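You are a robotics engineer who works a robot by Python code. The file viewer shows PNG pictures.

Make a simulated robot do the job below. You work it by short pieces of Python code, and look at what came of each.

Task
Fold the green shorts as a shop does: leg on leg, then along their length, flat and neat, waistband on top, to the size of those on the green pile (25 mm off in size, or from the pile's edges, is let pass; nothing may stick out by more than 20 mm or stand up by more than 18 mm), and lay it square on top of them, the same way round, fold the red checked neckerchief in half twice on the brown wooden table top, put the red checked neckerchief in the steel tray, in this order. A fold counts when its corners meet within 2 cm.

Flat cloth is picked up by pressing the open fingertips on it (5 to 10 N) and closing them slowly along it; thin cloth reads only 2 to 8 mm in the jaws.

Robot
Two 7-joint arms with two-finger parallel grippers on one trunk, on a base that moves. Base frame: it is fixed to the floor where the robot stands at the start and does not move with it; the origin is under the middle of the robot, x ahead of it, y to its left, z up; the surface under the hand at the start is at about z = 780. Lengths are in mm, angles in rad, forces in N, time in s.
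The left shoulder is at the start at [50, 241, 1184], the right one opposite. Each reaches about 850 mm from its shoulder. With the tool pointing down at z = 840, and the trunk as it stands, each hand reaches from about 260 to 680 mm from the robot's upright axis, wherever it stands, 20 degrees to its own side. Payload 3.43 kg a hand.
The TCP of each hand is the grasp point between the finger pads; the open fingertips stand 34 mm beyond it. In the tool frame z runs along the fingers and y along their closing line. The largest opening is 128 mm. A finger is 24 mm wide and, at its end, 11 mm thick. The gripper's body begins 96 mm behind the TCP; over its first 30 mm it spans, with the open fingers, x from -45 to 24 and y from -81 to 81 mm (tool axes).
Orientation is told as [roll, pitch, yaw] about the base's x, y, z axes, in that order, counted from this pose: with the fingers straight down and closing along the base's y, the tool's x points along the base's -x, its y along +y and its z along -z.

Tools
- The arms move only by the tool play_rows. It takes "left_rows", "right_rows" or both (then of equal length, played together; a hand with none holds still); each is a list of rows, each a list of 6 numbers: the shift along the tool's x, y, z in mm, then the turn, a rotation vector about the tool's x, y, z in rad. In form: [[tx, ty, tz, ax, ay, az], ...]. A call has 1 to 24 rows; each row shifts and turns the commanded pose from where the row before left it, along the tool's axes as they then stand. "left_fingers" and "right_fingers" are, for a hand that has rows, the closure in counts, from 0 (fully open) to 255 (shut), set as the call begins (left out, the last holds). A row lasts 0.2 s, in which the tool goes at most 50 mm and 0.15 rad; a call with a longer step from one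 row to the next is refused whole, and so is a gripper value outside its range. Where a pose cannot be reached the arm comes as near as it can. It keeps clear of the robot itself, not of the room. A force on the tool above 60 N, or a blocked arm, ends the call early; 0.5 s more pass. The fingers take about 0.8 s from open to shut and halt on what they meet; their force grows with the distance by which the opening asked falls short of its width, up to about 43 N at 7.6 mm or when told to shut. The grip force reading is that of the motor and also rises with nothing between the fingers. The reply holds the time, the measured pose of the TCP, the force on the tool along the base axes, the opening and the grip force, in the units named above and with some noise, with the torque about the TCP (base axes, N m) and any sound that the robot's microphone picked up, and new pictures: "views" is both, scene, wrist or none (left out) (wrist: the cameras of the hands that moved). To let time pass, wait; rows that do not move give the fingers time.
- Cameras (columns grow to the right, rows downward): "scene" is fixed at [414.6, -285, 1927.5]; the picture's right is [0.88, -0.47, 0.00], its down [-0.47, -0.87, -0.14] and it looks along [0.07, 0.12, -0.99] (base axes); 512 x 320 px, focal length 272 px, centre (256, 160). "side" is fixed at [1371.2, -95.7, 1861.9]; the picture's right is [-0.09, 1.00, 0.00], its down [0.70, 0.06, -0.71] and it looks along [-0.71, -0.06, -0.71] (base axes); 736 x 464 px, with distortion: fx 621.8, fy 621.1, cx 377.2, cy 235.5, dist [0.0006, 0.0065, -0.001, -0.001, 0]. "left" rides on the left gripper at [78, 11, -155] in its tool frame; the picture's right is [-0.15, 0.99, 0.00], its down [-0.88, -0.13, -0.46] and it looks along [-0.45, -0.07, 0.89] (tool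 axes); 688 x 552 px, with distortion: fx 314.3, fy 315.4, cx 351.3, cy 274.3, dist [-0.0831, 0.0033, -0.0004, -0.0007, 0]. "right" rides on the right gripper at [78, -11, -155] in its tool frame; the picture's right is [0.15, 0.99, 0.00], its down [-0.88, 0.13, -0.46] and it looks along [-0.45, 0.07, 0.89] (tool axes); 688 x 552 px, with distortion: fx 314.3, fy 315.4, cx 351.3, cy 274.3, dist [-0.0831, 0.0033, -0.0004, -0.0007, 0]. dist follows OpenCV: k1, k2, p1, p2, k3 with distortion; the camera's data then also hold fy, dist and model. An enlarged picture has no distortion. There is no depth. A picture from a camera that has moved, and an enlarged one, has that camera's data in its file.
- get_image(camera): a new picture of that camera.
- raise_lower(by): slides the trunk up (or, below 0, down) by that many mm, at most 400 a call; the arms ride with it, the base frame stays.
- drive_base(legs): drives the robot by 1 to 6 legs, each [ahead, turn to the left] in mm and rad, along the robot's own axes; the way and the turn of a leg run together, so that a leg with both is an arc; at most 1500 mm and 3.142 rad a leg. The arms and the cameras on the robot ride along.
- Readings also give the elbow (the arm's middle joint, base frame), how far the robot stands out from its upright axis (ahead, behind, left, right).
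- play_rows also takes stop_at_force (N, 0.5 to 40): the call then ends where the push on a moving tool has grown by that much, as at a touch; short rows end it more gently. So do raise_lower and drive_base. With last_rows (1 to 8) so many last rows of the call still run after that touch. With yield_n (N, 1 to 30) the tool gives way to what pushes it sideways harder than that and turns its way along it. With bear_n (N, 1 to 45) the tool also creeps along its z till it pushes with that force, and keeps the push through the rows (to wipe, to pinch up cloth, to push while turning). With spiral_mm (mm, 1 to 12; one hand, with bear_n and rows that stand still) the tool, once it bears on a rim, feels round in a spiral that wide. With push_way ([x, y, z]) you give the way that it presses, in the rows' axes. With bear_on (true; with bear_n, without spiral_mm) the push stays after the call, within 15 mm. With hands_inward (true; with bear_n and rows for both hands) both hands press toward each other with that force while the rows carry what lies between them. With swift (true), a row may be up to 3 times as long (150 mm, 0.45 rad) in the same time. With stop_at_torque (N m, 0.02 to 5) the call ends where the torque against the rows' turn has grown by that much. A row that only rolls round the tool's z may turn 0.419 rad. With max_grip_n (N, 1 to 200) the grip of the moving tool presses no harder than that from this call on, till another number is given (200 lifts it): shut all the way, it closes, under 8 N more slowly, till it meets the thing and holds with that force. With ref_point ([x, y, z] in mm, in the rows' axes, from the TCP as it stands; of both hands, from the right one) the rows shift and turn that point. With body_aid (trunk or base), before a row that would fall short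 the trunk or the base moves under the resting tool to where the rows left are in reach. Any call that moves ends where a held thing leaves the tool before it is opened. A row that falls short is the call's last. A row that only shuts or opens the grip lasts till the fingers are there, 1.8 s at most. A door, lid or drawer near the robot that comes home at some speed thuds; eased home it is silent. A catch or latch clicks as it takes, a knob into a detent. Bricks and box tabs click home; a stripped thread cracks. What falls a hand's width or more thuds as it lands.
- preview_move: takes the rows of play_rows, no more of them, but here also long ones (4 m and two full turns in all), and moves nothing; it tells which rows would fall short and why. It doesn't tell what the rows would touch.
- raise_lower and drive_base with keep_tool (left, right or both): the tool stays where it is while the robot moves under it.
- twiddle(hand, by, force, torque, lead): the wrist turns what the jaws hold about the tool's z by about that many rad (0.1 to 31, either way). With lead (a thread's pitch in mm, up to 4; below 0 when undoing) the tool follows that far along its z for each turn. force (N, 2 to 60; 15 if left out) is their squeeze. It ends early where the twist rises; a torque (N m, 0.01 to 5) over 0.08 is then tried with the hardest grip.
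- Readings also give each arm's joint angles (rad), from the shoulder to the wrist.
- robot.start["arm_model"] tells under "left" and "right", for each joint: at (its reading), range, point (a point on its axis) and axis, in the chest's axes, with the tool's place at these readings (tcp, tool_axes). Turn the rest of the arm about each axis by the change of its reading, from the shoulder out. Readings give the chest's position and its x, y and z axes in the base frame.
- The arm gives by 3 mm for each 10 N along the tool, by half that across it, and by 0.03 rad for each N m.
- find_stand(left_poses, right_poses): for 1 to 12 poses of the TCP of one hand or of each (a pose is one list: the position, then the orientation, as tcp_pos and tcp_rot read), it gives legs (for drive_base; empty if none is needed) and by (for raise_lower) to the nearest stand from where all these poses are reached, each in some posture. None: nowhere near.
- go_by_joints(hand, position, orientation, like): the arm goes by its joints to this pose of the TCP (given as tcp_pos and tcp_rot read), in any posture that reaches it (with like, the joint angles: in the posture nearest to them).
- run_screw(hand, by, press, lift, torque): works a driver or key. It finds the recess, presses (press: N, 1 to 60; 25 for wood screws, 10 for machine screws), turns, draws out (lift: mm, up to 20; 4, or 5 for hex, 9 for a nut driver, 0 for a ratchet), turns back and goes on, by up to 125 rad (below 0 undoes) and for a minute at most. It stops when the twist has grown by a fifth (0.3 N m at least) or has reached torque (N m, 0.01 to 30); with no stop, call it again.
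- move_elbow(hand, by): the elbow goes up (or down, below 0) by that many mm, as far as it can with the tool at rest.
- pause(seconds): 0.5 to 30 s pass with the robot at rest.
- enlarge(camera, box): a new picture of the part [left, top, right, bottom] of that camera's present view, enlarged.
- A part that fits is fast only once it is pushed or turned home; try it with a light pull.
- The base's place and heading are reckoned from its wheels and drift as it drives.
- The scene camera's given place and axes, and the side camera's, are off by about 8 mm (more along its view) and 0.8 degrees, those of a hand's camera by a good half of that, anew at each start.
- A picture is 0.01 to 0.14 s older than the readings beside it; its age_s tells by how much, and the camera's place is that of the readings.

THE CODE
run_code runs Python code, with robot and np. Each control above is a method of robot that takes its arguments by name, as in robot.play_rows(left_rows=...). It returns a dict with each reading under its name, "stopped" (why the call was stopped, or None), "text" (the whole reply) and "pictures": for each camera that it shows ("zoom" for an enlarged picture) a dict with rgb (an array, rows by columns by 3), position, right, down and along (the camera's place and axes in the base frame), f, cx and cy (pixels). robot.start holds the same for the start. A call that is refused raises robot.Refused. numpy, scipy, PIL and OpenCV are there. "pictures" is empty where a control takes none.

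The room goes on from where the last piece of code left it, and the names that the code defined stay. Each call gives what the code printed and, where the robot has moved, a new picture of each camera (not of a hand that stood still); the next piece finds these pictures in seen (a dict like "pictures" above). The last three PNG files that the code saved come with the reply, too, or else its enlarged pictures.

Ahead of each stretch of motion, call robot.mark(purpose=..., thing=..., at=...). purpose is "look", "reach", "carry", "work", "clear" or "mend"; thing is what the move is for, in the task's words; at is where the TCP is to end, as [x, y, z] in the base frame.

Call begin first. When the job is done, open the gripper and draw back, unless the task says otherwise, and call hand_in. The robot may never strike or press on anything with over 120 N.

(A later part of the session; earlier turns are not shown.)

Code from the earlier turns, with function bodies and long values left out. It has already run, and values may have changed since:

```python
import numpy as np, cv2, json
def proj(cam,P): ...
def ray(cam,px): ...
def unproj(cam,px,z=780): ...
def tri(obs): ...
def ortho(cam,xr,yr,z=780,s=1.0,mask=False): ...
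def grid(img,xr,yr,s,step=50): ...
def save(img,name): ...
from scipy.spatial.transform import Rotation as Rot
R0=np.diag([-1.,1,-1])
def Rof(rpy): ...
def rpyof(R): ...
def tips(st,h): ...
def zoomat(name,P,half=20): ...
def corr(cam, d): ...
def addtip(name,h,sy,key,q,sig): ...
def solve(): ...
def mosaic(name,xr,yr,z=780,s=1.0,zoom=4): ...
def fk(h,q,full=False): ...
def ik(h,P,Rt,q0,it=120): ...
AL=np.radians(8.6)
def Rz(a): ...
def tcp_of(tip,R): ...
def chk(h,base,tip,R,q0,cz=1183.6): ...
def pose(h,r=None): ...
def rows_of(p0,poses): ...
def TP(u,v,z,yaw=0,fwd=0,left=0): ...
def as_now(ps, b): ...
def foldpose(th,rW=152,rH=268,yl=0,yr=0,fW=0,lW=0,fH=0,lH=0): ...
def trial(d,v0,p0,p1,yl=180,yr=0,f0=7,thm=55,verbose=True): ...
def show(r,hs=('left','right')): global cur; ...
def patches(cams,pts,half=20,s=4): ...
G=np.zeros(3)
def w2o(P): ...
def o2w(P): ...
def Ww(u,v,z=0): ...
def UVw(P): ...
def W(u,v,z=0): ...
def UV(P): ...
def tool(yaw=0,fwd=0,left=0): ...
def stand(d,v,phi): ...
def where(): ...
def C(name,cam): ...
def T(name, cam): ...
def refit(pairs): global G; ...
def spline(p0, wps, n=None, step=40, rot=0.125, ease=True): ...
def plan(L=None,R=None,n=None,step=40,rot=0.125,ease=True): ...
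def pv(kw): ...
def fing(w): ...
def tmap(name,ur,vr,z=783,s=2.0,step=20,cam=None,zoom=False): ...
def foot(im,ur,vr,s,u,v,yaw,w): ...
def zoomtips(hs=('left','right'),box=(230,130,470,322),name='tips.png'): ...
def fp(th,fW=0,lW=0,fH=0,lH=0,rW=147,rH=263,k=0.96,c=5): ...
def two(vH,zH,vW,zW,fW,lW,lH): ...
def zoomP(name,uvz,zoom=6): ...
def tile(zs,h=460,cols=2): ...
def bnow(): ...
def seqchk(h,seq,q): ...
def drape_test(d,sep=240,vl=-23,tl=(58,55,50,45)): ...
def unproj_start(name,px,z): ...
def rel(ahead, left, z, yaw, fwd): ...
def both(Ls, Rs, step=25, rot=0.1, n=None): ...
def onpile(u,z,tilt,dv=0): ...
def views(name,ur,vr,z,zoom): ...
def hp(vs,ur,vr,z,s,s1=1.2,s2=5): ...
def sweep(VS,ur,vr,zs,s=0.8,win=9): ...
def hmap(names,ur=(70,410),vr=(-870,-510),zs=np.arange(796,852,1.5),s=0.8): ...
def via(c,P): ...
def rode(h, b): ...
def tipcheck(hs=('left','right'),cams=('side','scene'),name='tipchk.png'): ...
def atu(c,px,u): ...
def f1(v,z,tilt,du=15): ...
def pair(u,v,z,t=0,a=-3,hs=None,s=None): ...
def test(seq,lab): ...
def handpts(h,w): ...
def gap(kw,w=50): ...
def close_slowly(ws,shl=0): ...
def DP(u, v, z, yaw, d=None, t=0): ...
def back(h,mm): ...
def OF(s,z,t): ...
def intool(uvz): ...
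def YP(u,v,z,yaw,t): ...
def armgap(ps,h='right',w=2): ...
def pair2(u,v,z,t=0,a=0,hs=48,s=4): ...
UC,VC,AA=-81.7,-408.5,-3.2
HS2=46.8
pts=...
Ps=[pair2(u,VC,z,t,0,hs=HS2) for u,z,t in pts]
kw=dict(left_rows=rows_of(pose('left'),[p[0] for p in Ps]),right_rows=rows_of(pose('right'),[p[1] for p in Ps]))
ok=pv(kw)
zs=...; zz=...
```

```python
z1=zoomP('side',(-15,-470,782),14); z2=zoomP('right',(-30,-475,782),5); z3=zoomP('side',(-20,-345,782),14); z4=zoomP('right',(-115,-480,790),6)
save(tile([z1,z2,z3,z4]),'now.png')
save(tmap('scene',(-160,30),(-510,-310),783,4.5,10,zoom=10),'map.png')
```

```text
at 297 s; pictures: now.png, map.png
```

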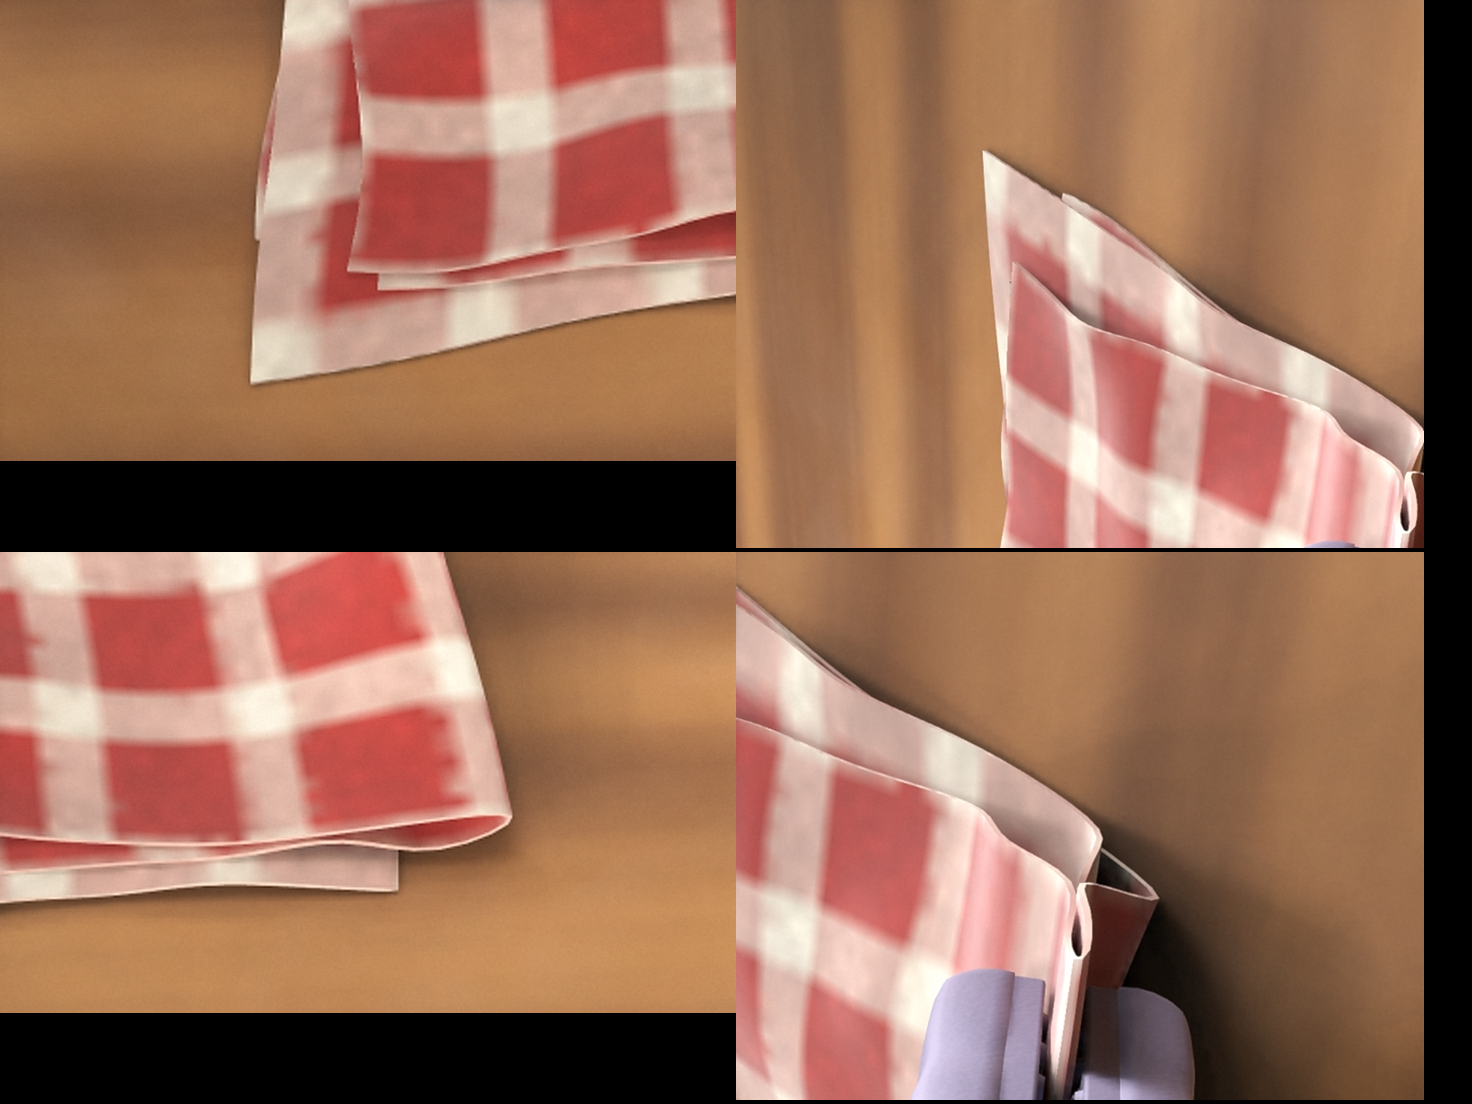

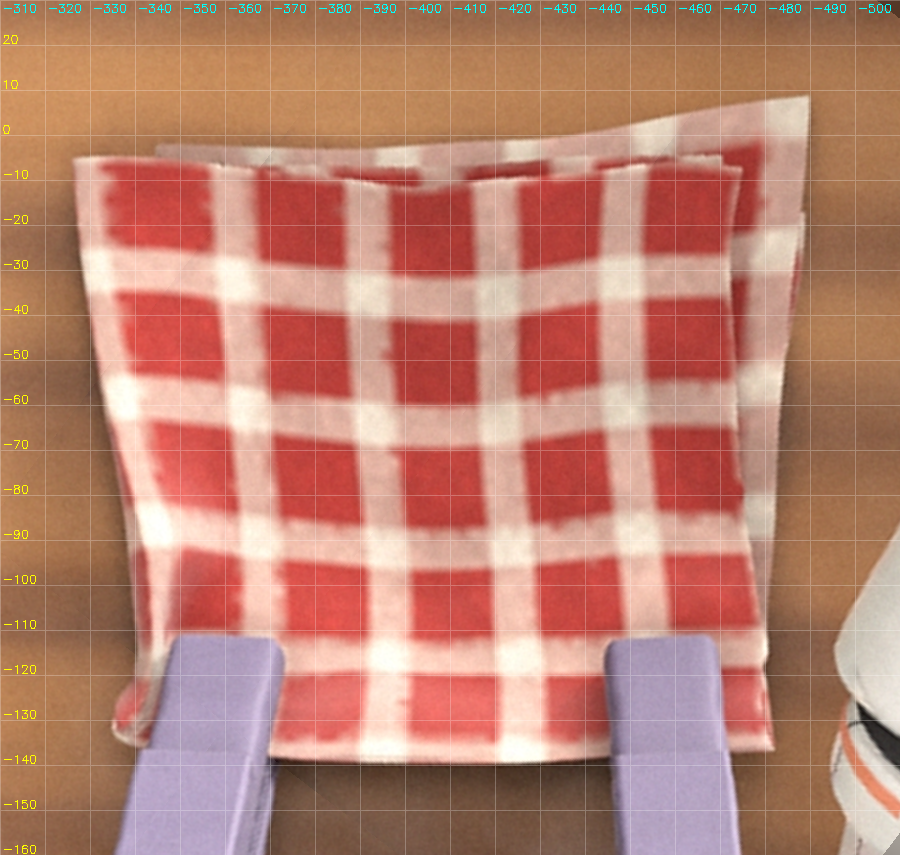

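```python
def pair3(u,v,z,t=0,a=0,roll=0,hs=46.8,s=4):
    B=Rz(AL+G[2]+np.radians(a))@Rot.from_euler('x',np.radians(roll)).as_matrix()@Rot.from_euler('y',-np.radians(t)).as_matrix(); out=[]
    for sg in(1,-1):
        R=B@Rot.from_euler('x',-sg*np.radians(s)).as_matrix()@Rz(np.radians(-90*sg))@R0
        out.append((tcp_of(W(u,v,z)+B@np.array([0,sg*hs,0]),R),R))
    return out
Ps=[pair3(-85,VC,835,50,0,2),pair3(-45,VC,872,56,0,4),pair3(-25,VC,893,58,0,5)]
kw=both([p[0] for p in Ps],[p[1] for p in Ps],step=18); ok=pv(kw); print(gap(kw,3))
def look4(c=(-15,-410,810)):
    zz=[T(h,robot.enlarge(camera=h,box=[220,90,500,314])['pictures']['zoom']) for h in('left','right')]
    zs=[zoomP('side',c,6.5),zoomP('scene',c,7)]
    save(tile(zz+zs),'now.png'); return zz+zs
if ok:
    robot.mark(purpose='mend',thing='red checked neckerchief',at=[float(x) for x in Ps[-1][1][0]])
    r=robot.play_rows(**kw); show(r)
    zz=look4((-10,-410,830))
```

```text
preview 9 rows 18.5 0.039 every row is in reach
[20. 20. 20. 20. 20. 20. 20. 20. 20.]
t 299.6 stopped None base [199.0, -501.5, 0.837] chest z 1184.1
  left tip uvz [ -24.7 -361.7  897.1] zaxis [ 0.84 -0.04 -0.54] F [-1.  -3.7  0.9] w 3.0 g 6.8 q [ 1.06  0.49 -1.47  1.91 -2.8   0.84  2.46]
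  right tip uvz [ -25.4 -455.   889.4] zaxis [ 0.85  0.1  -0.52] F [ 1.8 -1.1 -3.7] w 2.8 g 43.5 q [ 1.77  0.01 -2.3   2.03 -2.2   1.75 -1.84]
at 300 s; pictures: scene, right, left, side, now.png
```

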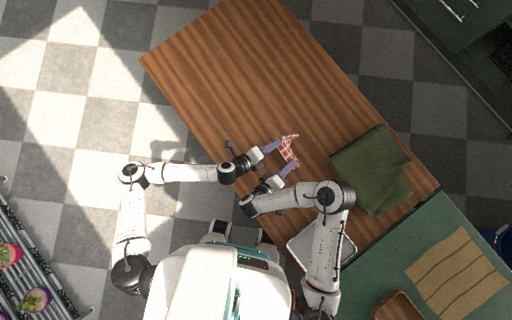

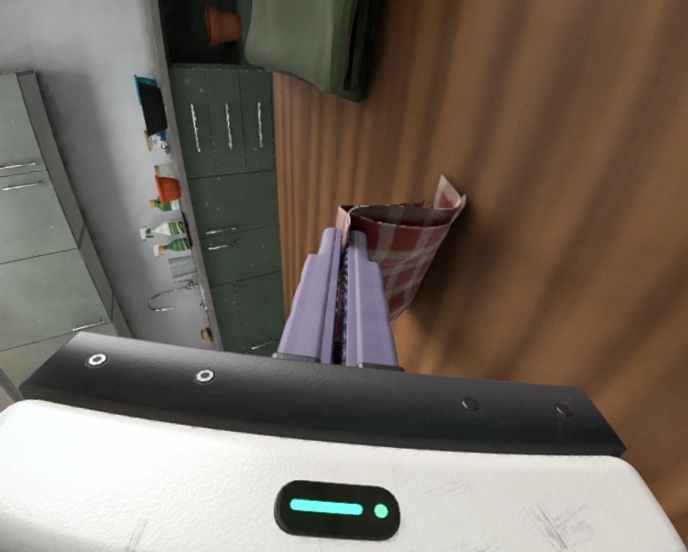

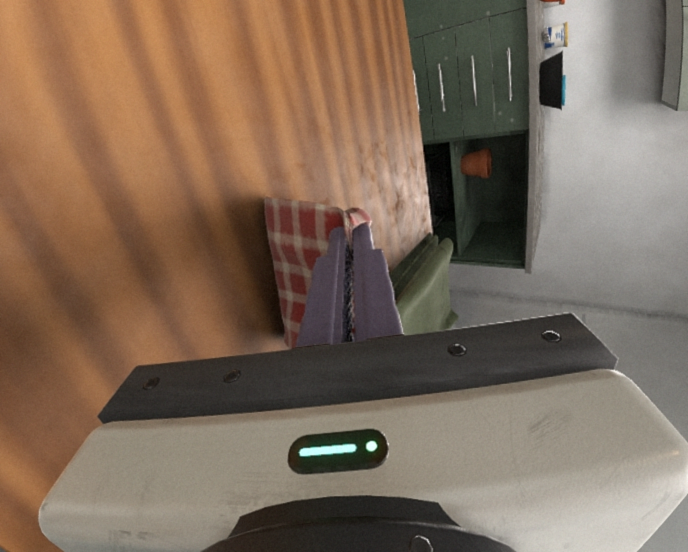

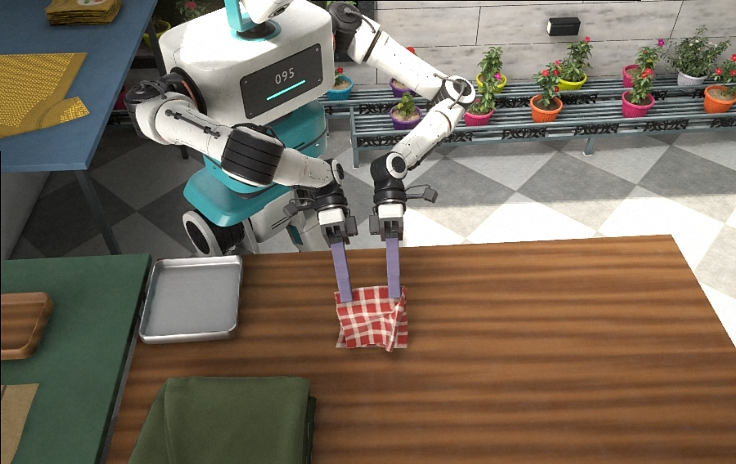

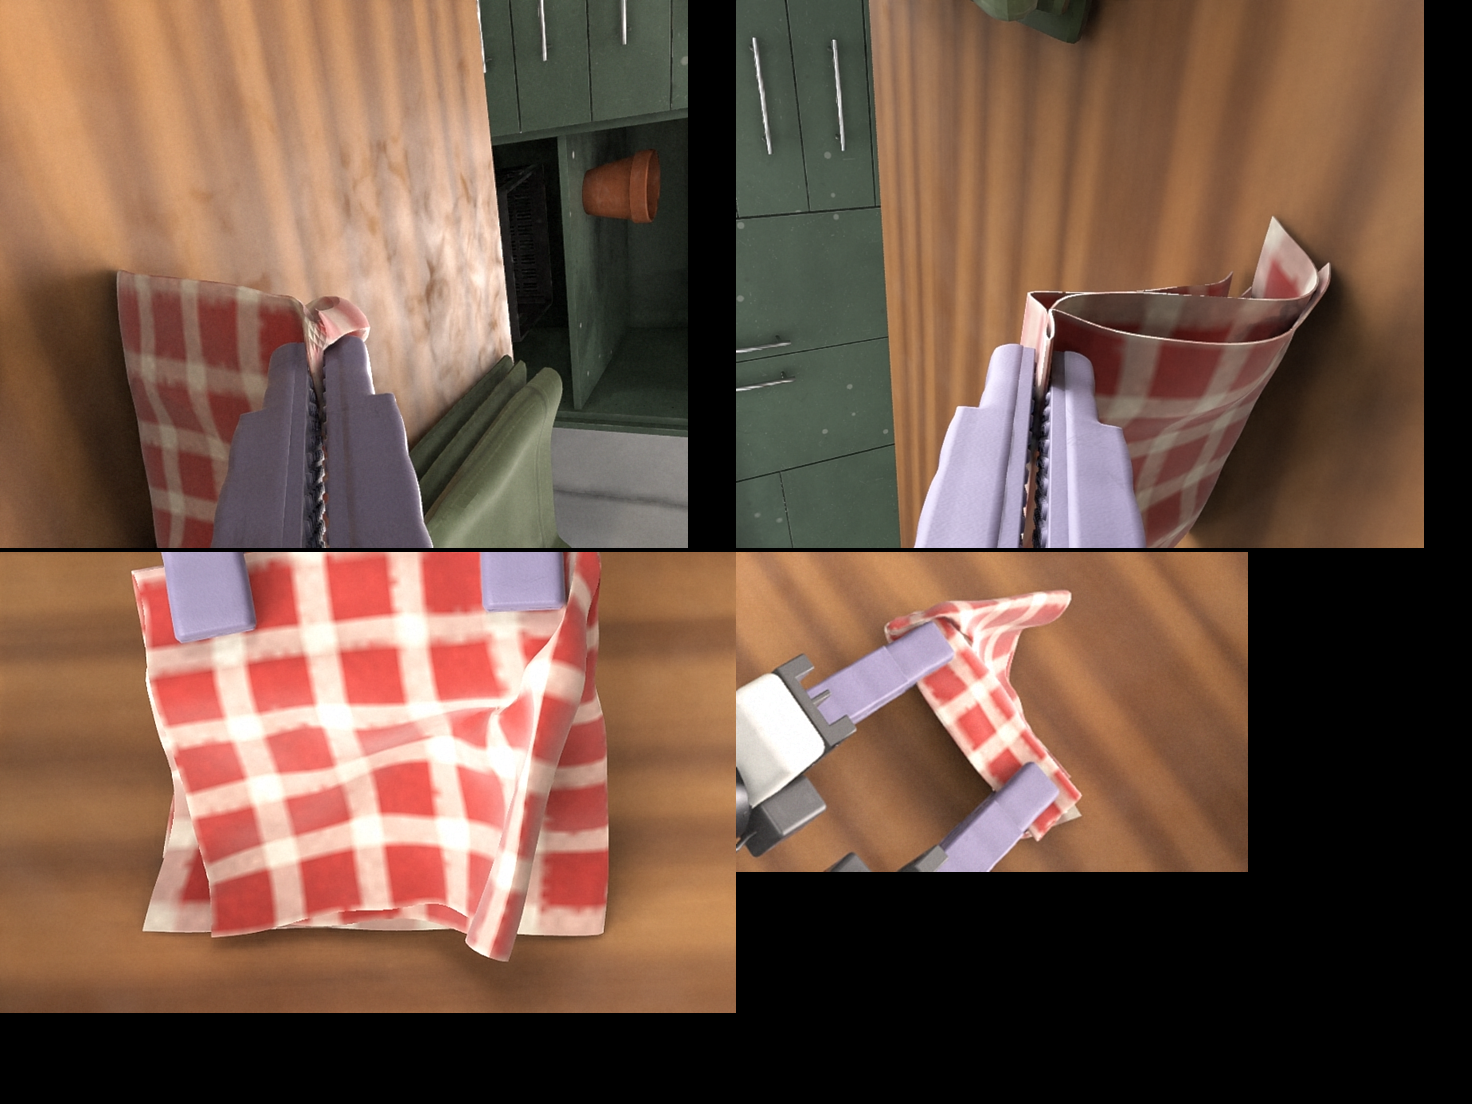

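```python
z1=T('right',robot.enlarge(camera='right',box=[325,160,475,280])['pictures']['zoom']); z2=T('right',robot.enlarge(camera='right',box=[320,190,385,242])['pictures']['zoom'])
z3=zoomP('side',(-25,-475,880),16); z4=zoomP('side',(-10,-470,790),12)
def br(z,g=1.5): z=dict(z); z['rgb']=(255*(z['rgb']/255.)**(1/g)).astype(np.uint8); return z
save(tile([br(z1),br(z2),br(z3,0.7),z4]),'now.png')
```

```text
at 300 s; pictures: now.png
```

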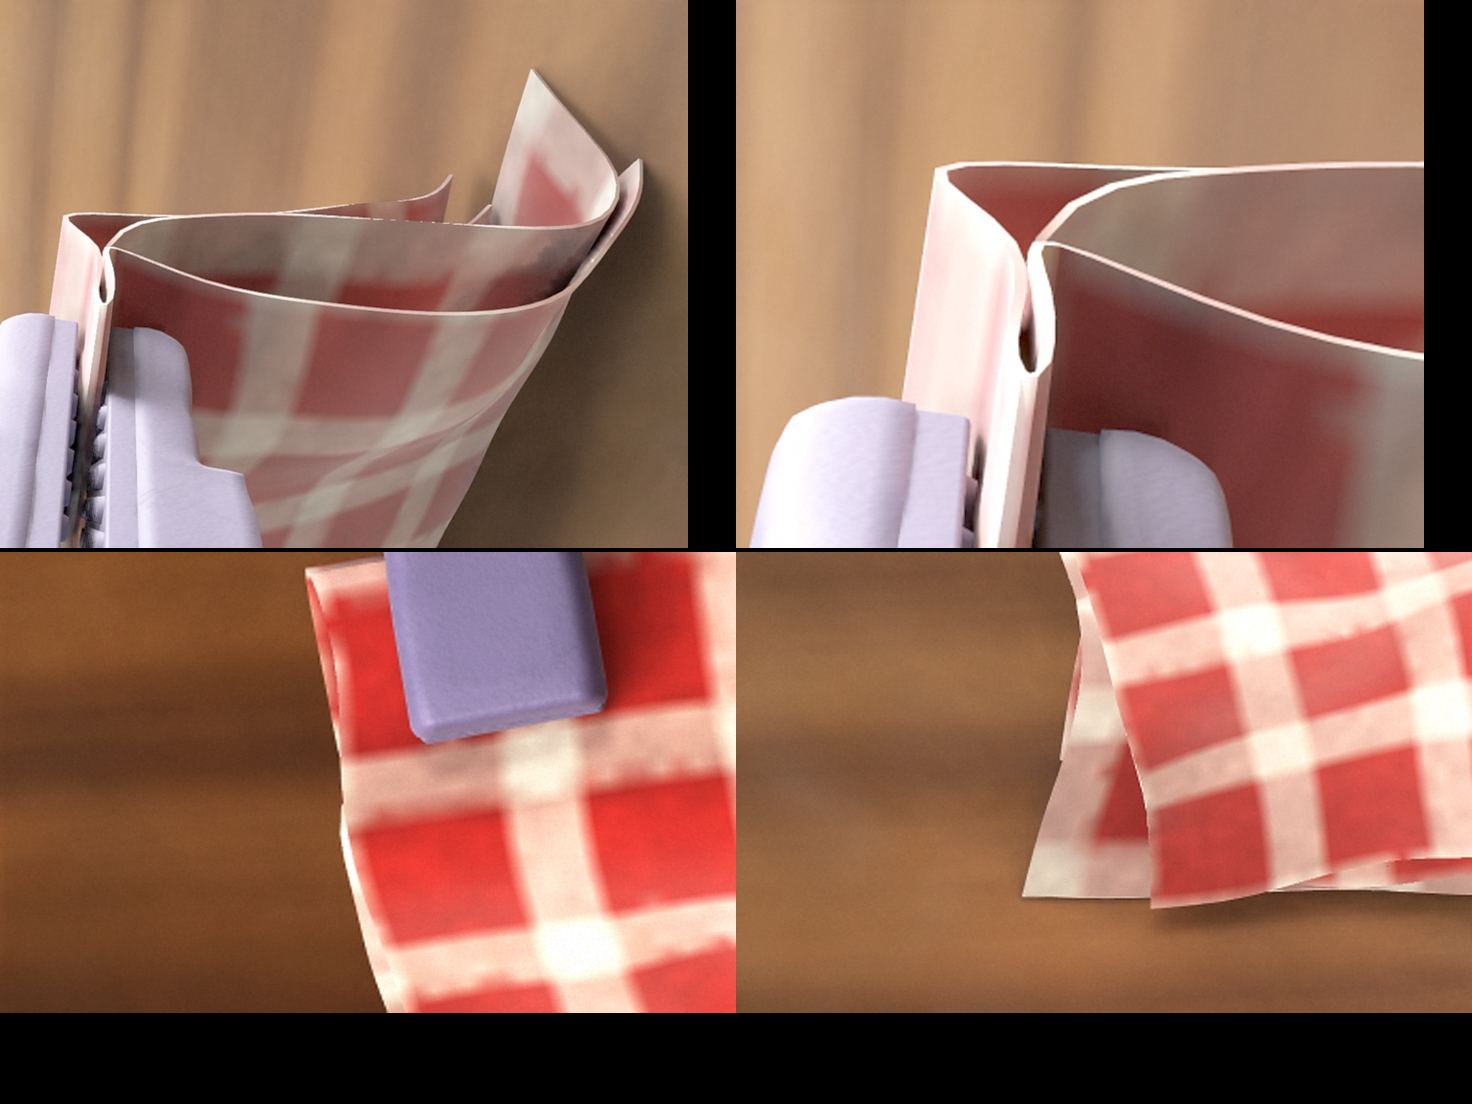

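```python
for n,a,b in(('NL',(532,70),(1022-736,897-552)),('NR',(640,160),(1060-736,760-552)),('FR',(451,175),(1152-736,908-552))):
    p=tri([(z1,a),(z4,b)]); print(n,p.round(1),proj(z1,p).round(0),proj(z4,p).round(0))
ap=tri([(z2,(1032-736,372)),(z3,(307,571-552))]); print('apex',ap.round(1),proj(z2,ap).round(0))
def onv(c,px,v): d=ray(c,px); return c['position']+d*(v-c['position'][1])/d[1]
for n,pts,vs in(('outer near',[(110,248),(180,278),(285,305),(440,313),(570,290),(620,230),(640,160)],(-479,-482)),('inner near',[(104,250),(150,220),(305,213),(455,224),(575,225),(617,185),(532,70)],(-479,-486)),('outer far',[(102,250),(68,215),(200,215),(400,200),(451,175)],(-479,-465))):
    P=np.array([onv(z1,p,v) for p,v in zip(pts,np.linspace(*vs,len(pts)))]); print(n,P[:,[0,2]].round(0).tolist(),np.linalg.norm(np.diff(P,axis=0),axis=1).sum().round(0))
print(z1['position'])
```

```text
NL [   5.2 -484.3  780.7] [533.  65.] [291. 343.]
NR [ -23.  -477.2  781. ] [641. 154.] [329. 206.]
FR [  13.2 -462.3  787. ] [452. 172.] [420. 355.]
apex [ -45.  -481.1  900.1] [298. 354.]
outer near [[-29.0, 890.0], [-41.0, 887.0], [-54.0, 880.0], [-64.0, 864.0], [-66.0, 844.0], [-54.0, 822.0], [-35.0, 797.0]] 122.0
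inner near [[-29.0, 891.0], [-25.0, 881.0], [-33.0, 861.0], [-46.0, 846.0], [-54.0, 832.0], [-47.0, 817.0], [-2.0, 789.0]] 139.0
outer far [[-29.0, 891.0], [-9.0, 885.0], [-9.0, 861.0], [-8.0, 819.0], [6.0, 794.0]] 115.0
[-174.05 -550.8   982.01]
at 300 s; pictures: none, as the robot has not moved
```

```python
Ps=[pair3(-40,VC-2,885,54,0,1),pair3(-58,VC-7,877,46,0,-4)]
kw=both([p[0] for p in Ps],[p[1] for p in Ps],step=10); ok=pv(kw); print(gap(kw,3))
def look5(c=(-10,-470,790),c2=(-15,-410,810)):
    z1=T('right',robot.enlarge(camera='right',box=[280,130,480,290])['pictures']['zoom']); z4=zoomP('side',c,12)
    zs=[zoomP('side',c2,6.5),zoomP('scene',c2,7)]
    save(tile([br(z1),z4]+zs),'now.png'); return [z1,z4]+zs
if ok:
    robot.mark(purpose='mend',thing='red checked neckerchief',at=[float(x) for x in Ps[-1][1][0]])
    r=robot.play_rows(**kw); show(r)
    zz=look5((-15,-470,790),(-25,-410,820))
```

```text
preview 5 rows 8.5 0.073 every row is in reach
[20. 20. 20. 20. 20.]
t 301.1 stopped None base [199.0, -501.5, 0.837] chest z 1183.5
  left tip uvz [ -58.2 -368.6  873.8] zaxis [ 0.72 -0.13 -0.68] F [-1.   1.1  1.6] w 3.0 g 7.4 q [ 1.15  0.54 -1.49  1.91 -2.43  0.86  2.41]
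  right tip uvz [ -58.  -461.7  880.1] zaxis [ 0.72  0.01 -0.69] F [ 3.4  0.1 -1.1] w 2.8 g 43.1 q [ 1.79  0.07 -2.16  2.01 -2.01  1.68 -2.05]
at 301 s; pictures: scene, right, left, side, now.png
```

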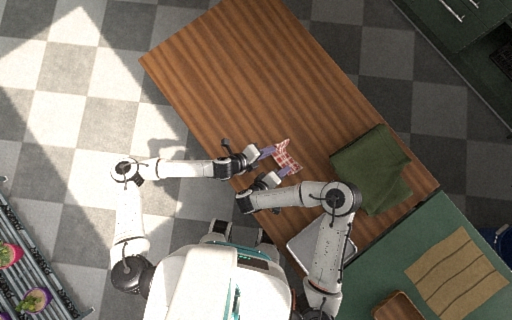

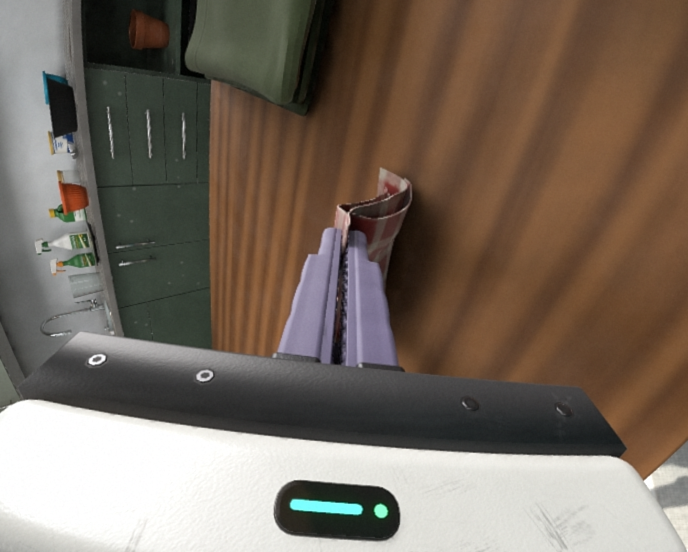

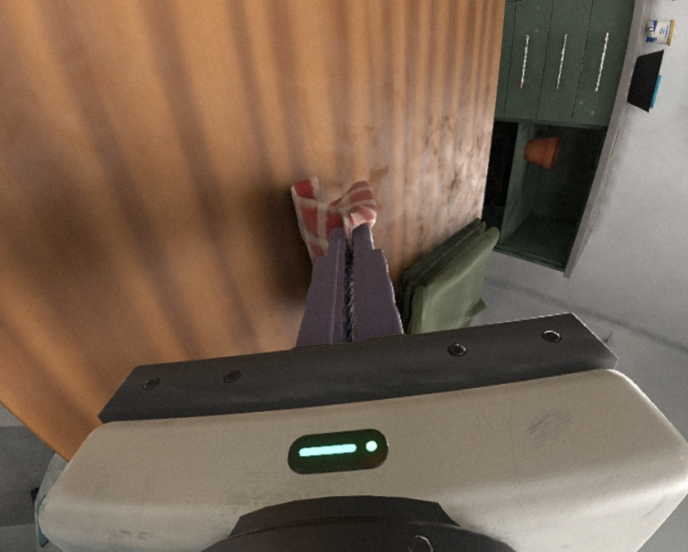

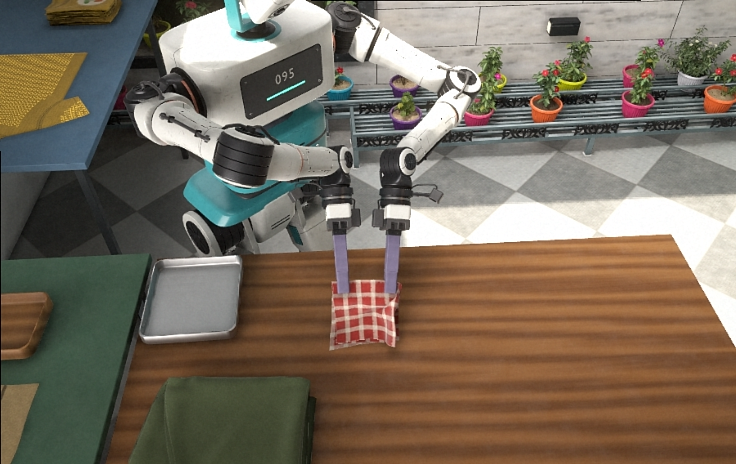

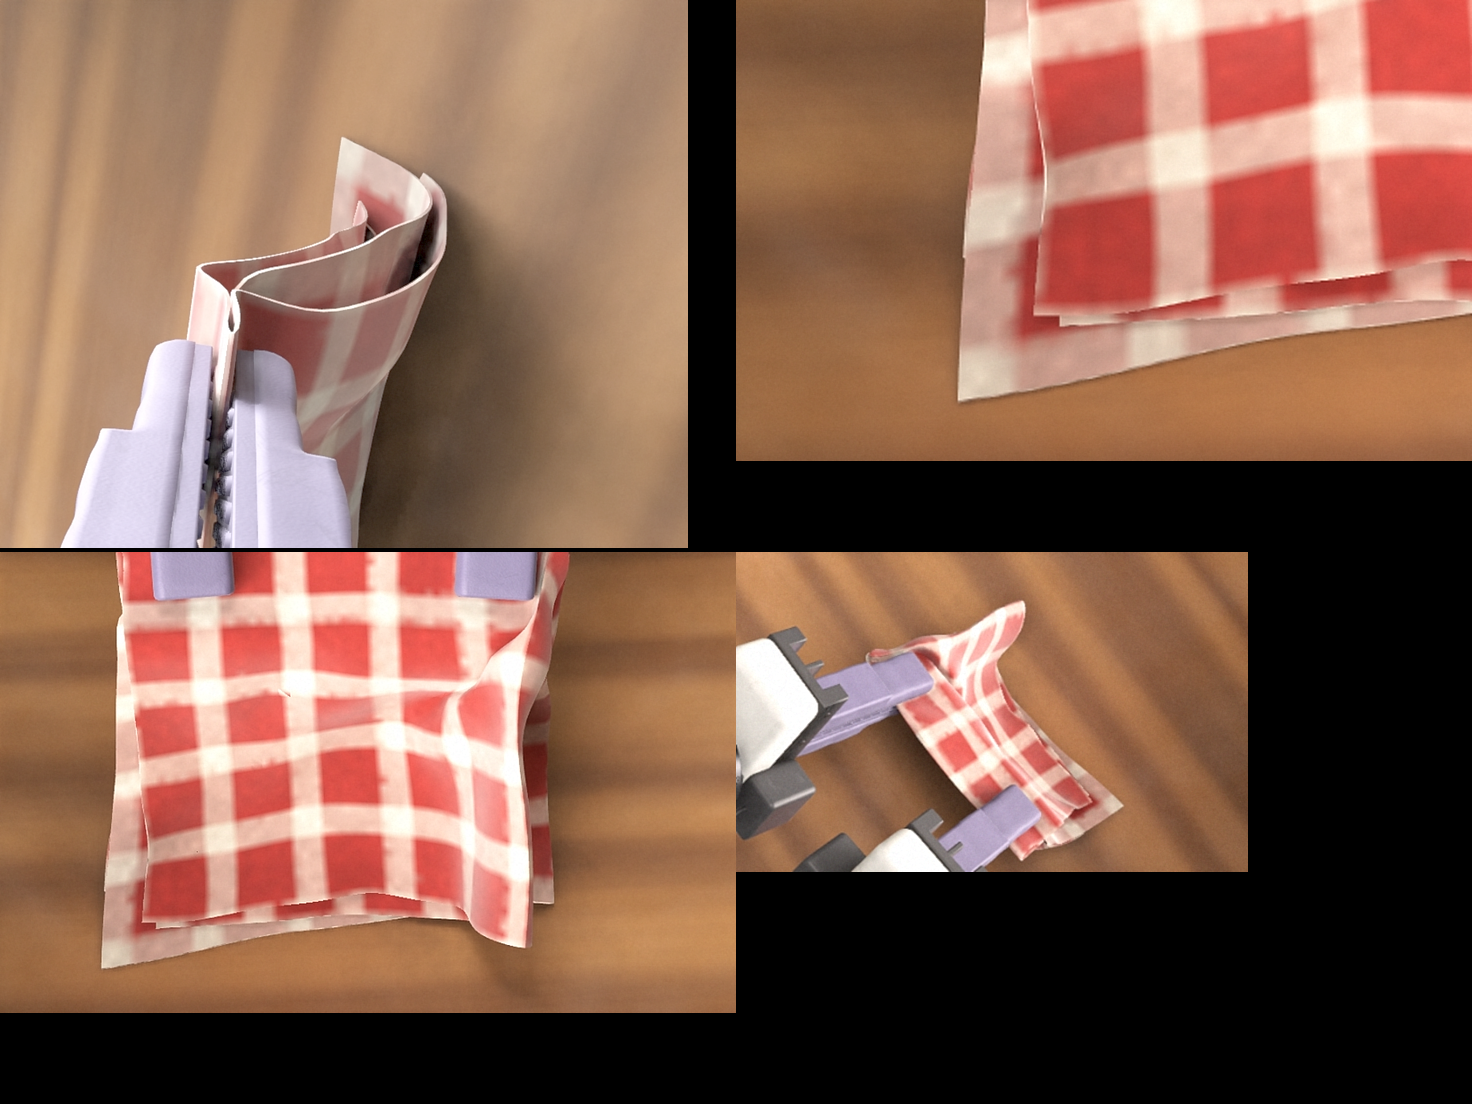

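```python
zL=T('left',robot.enlarge(camera='left',box=[250,160,400,280])['pictures']['zoom']); zR=T('right',robot.enlarge(camera='right',box=[310,160,460,280])['pictures']['zoom'])
zS=zoomP('scene',(-60,-480,840),14); zD=zoomP('side',(-50,-485,840),10)
zS2=dict(zS); save(tile([br(zL),br(zR),zS,zD]),'now.png')
```

```text
at 301 s; pictures: now.png
```

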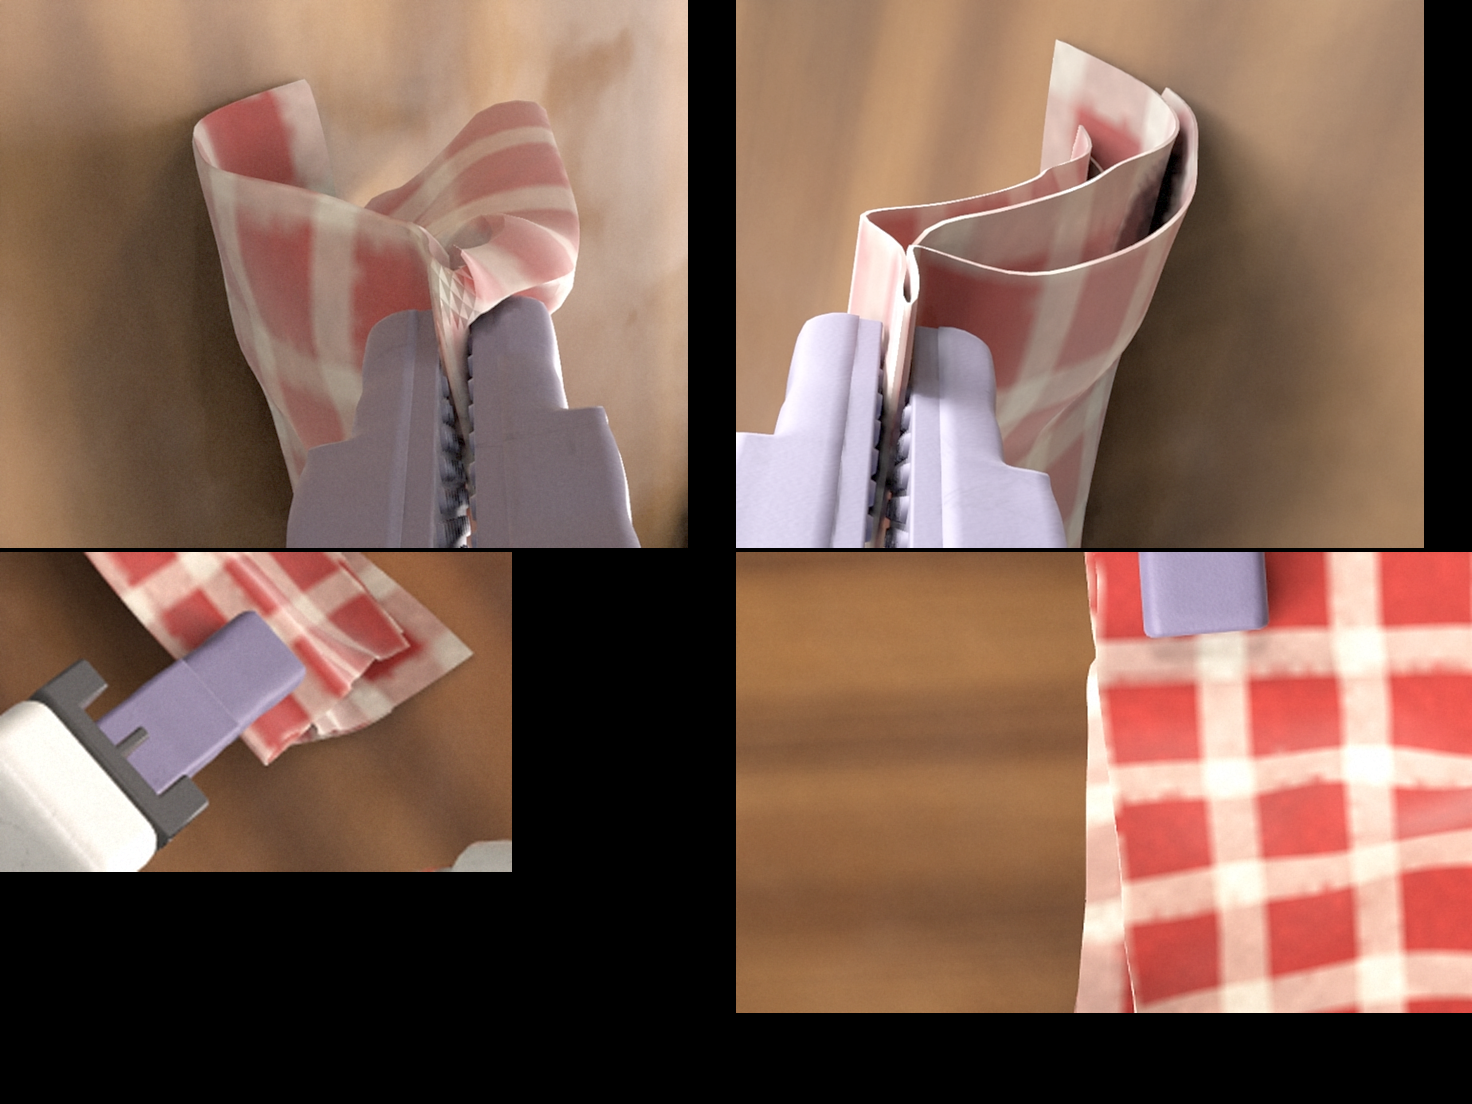

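```python
Ps=[pair3(-38,VC-7,874,40,0,-3),pair3(-14,VC-7,864,32,0,-2)]
kw=both([p[0] for p in Ps],[p[1] for p in Ps],step=10); ok=pv(kw); print(gap(kw,3))
if ok:
    robot.mark(purpose='mend',thing='red checked neckerchief',at=[float(x) for x in Ps[-1][1][0]])
    r=robot.play_rows(**kw); show(r)
    zz=look5((10,-475,785),(0,-410,815))
```

```text
preview 7 rows 9.1 0.045 every row is in reach
[19. 20. 20. 20. 20. 20. 20.]
t 303.1 stopped None base [199.0, -501.5, 0.837] chest z 1183.5
  left tip uvz [ -13.5 -369.   862.5] zaxis [ 0.53 -0.1  -0.84] F [-0.1 -1.  -1. ] w 3.0 g 7.3 q [ 1.29  0.27 -1.51  1.55 -2.08  1.03  2.18]
  right tip uvz [ -14.2 -462.5  865.6] zaxis [ 0.53  0.03 -0.85] F [ 1.4  0.5 -1.8] w 2.8 g 42.7 q [ 1.82  0.35 -2.14  1.98 -1.99  1.41 -2.32]
at 303 s; pictures: scene, right, left, side, now.png
```

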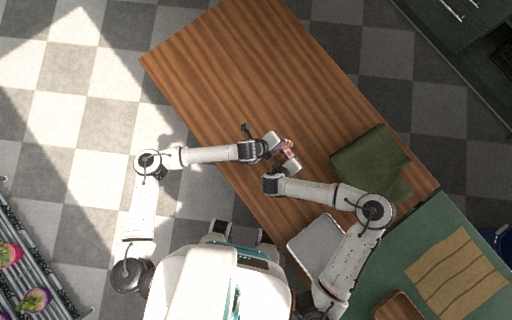

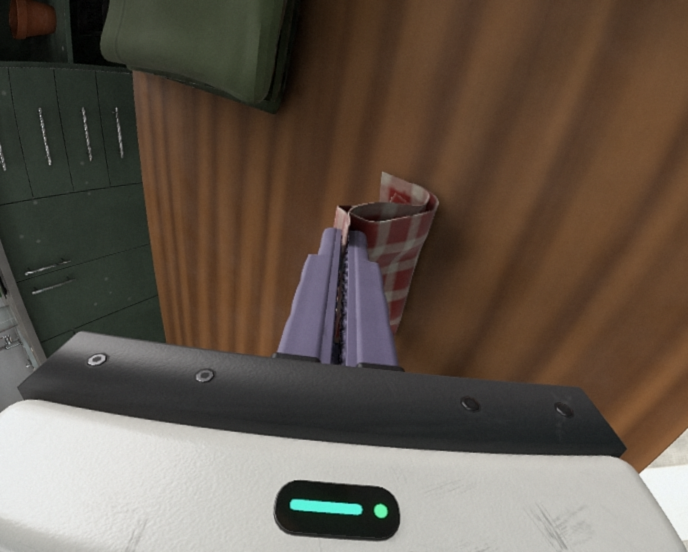

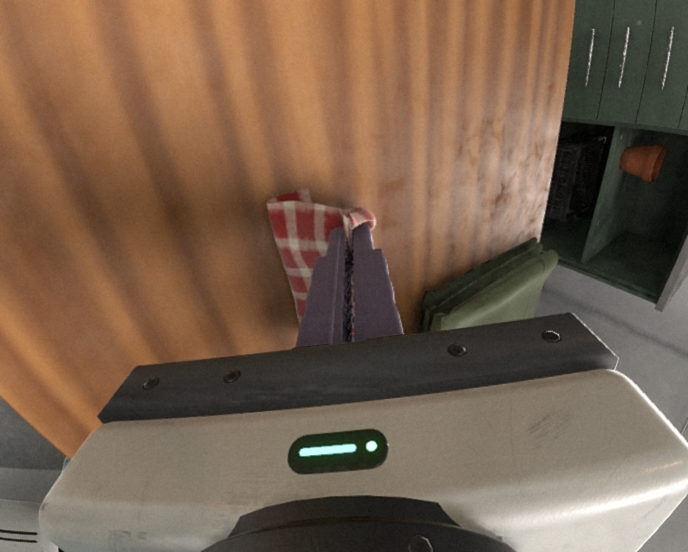

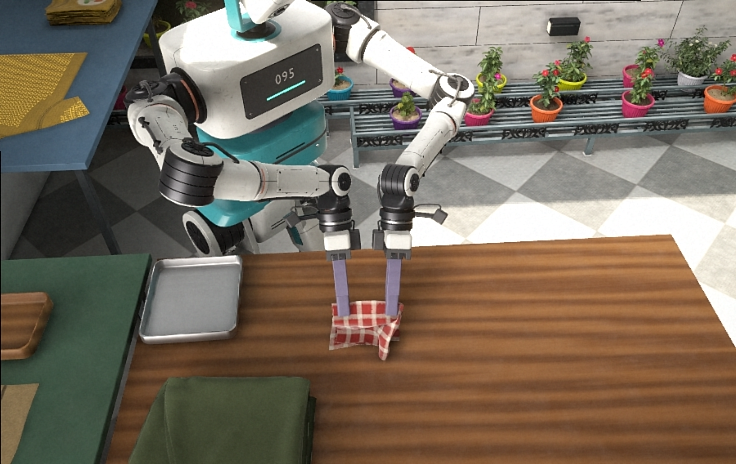

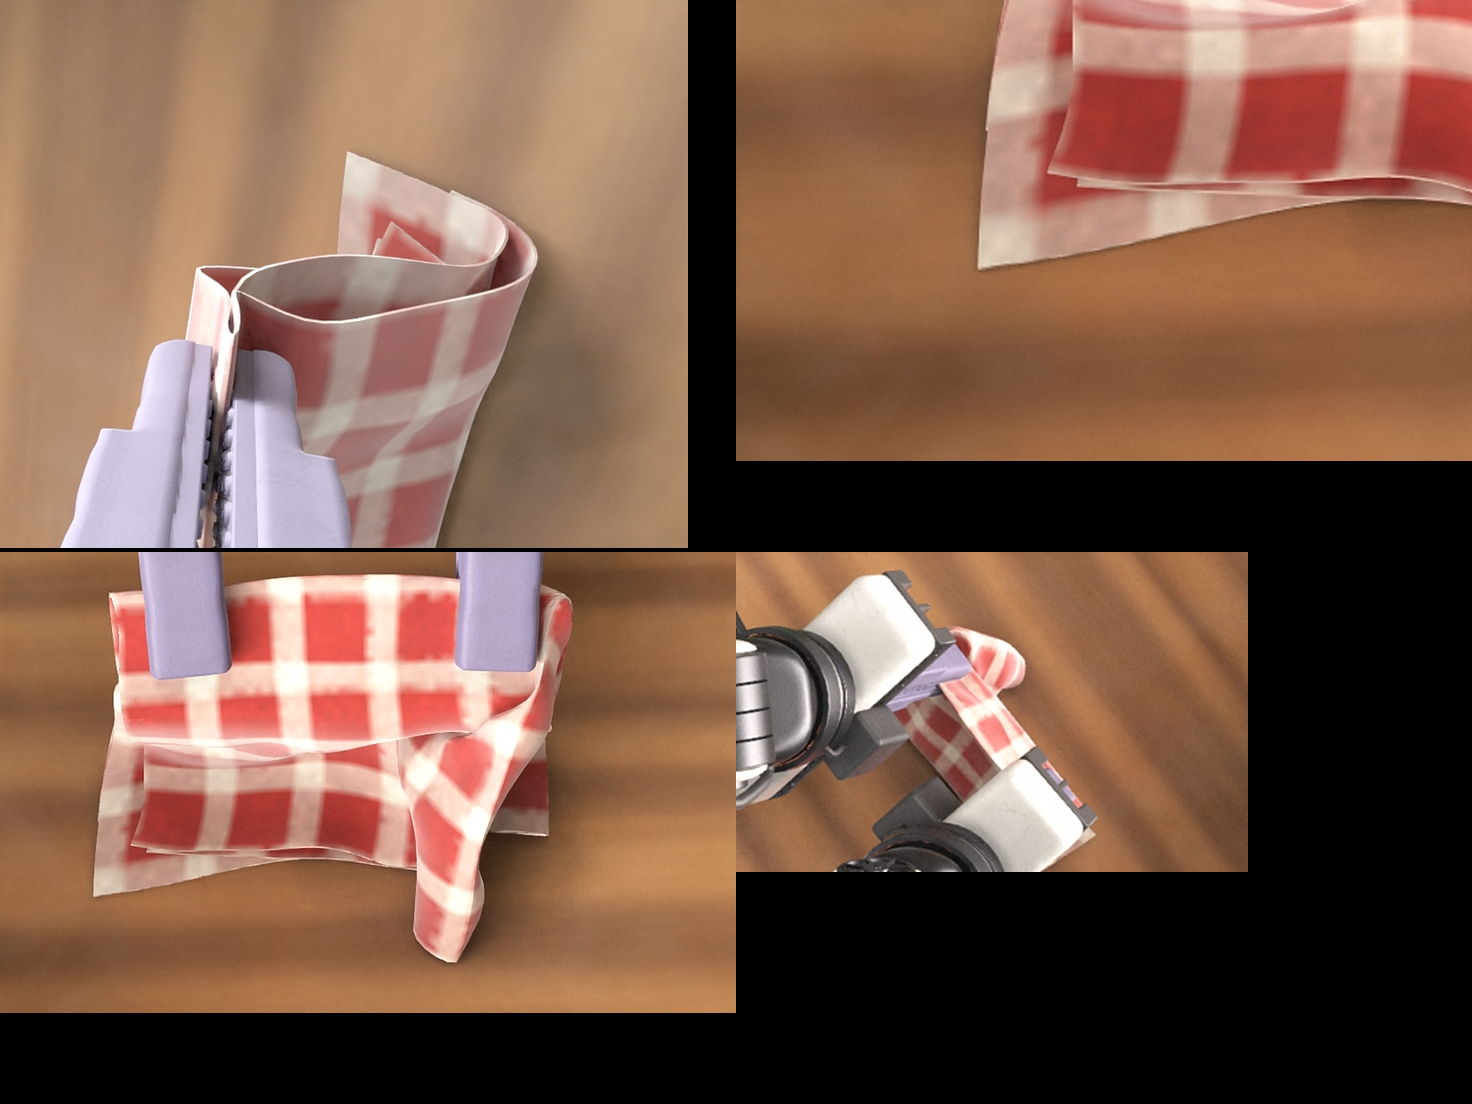

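```python
zo=zoomP('side',(20,-410,835),5.5)
for n,a,b in(('NL',(-10,-478,797),(-11,-480,807)),('NR',(2,-470,797),(1,-473,807)),('FR',(46,-467,797),(44,-470,807)),('FL',(33,-464,797),(31,-466,807))):
    a=np.array(a,float); b=np.array(b,float)
    print(n,[(z,proj(zo,a+(b-a)*(z-797)/10).round(0).tolist()) for z in(780,790,800,810,820)])
print('seen: pale corner (182,268), FR (213,361)')
import os; print(os.getcwd(),len(os.listdir('.')),sorted(os.listdir('.'))[:40])
```

```text
NL [(780, [199.0, 268.0]), (790, [193.0, 251.0]), (800, [186.0, 234.0]), (810, [180.0, 216.0]), (820, [173.0, 198.0])]
NR [(780, [225.0, 293.0]), (790, [216.0, 276.0]), (800, [207.0, 259.0]), (810, [198.0, 241.0]), (820, [189.0, 224.0])]
FR [(780, [237.0, 395.0]), (790, [228.0, 376.0]), (800, [218.0, 357.0]), (810, [209.0, 337.0]), (820, [200.0, 317.0])]
FL [(780, [239.0, 366.0]), (790, [233.0, 346.0]), (800, [226.0, 326.0]), (810, [220.0, 307.0]), (820, [213.0, 287.0])]
seen: pale corner (182,268), FR (213,361)
/workdir/runs/start0 33 ['.link', '.mark', '.new', '.shown', 'body_scene.png', 'body_side.png', 'chk.png', 'corners.png', 'corners2.png', 'feat.png', 'floor.png', 'foot.png', 'hands_o.png', 'hang.png', 'height.png', 'map.png', 'map2.png', 'neck.png', 'now.json', 'now.png', 'pics', 'pile_o.png', 'printed.txt', 'scene_o.png', 'side.png', 'side_f.png', 'side_o.png', 'side_z.png', 'tipchk.png', 'tips.png', 'tray.png', 'z.png', 'z1.png']
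at 303 s; pictures: 1161_zoom.png
```

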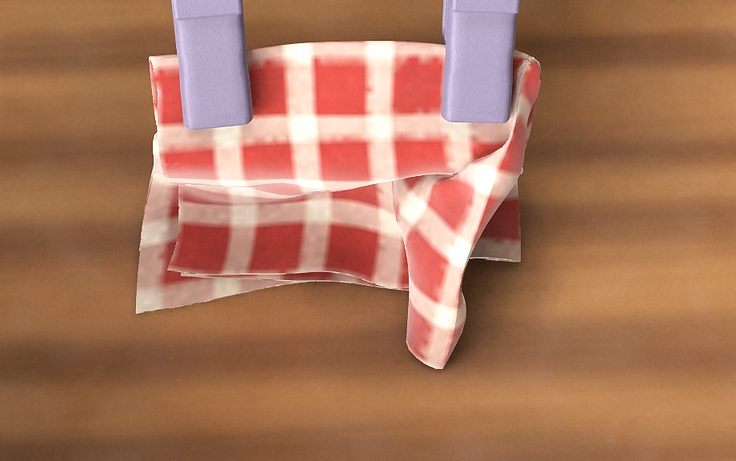

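```python
Ps=[pair3(-12,VC-4,890,46,0,-1),pair3(-8,VC,918,66,0,-1)]
kw=both([p[0] for p in Ps],[p[1] for p in Ps],n=8); ok=pv(kw); print(gap(kw,3))
def look6(c=(5,-475,795),c2=(0,-410,830)):
    z1=T('right',robot.enlarge(camera='right',box=[310,140,510,300])['pictures']['zoom']); z4=zoomP('side',c,12)
    zs=[zoomP('side',c2,6),zoomP('scene',c2,8)]
    save(tile([br(z1),z4]+zs),'now.png'); return [z1,z4]+zs
if ok:
    robot.mark(purpose='mend',thing='red checked neckerchief',at=[float(x) for x in Ps[-1][1][0]])
    r=robot.play_rows(**kw); show(r)
    zz=look6()
```

```text
preview 8 rows 6.3 0.109 every row is in reach
[19. 19. 20. 20. 20. 20. 20. 20.]
t 305.2 stopped None base [199.0, -501.5, 0.837] chest z 1183.7
  left tip uvz [  -7.6 -361.8  916.8] zaxis [ 0.91 -0.09 -0.4 ] F [ 0.  -2.8 -0.7] w 3.0 g 7.3 q [ 0.86  0.49 -1.26  1.87 -2.86  0.69  2.38]
  right tip uvz [  -7.2 -455.2  918.1] zaxis [ 0.91  0.04 -0.4 ] F [ 3.4 -1.2 -3.6] w 2.8 g 43.3 q [ 1.79 -0.04 -2.31  1.97 -2.17  1.86 -1.96]
at 305 s; pictures: scene, right, left, side, now.png
```

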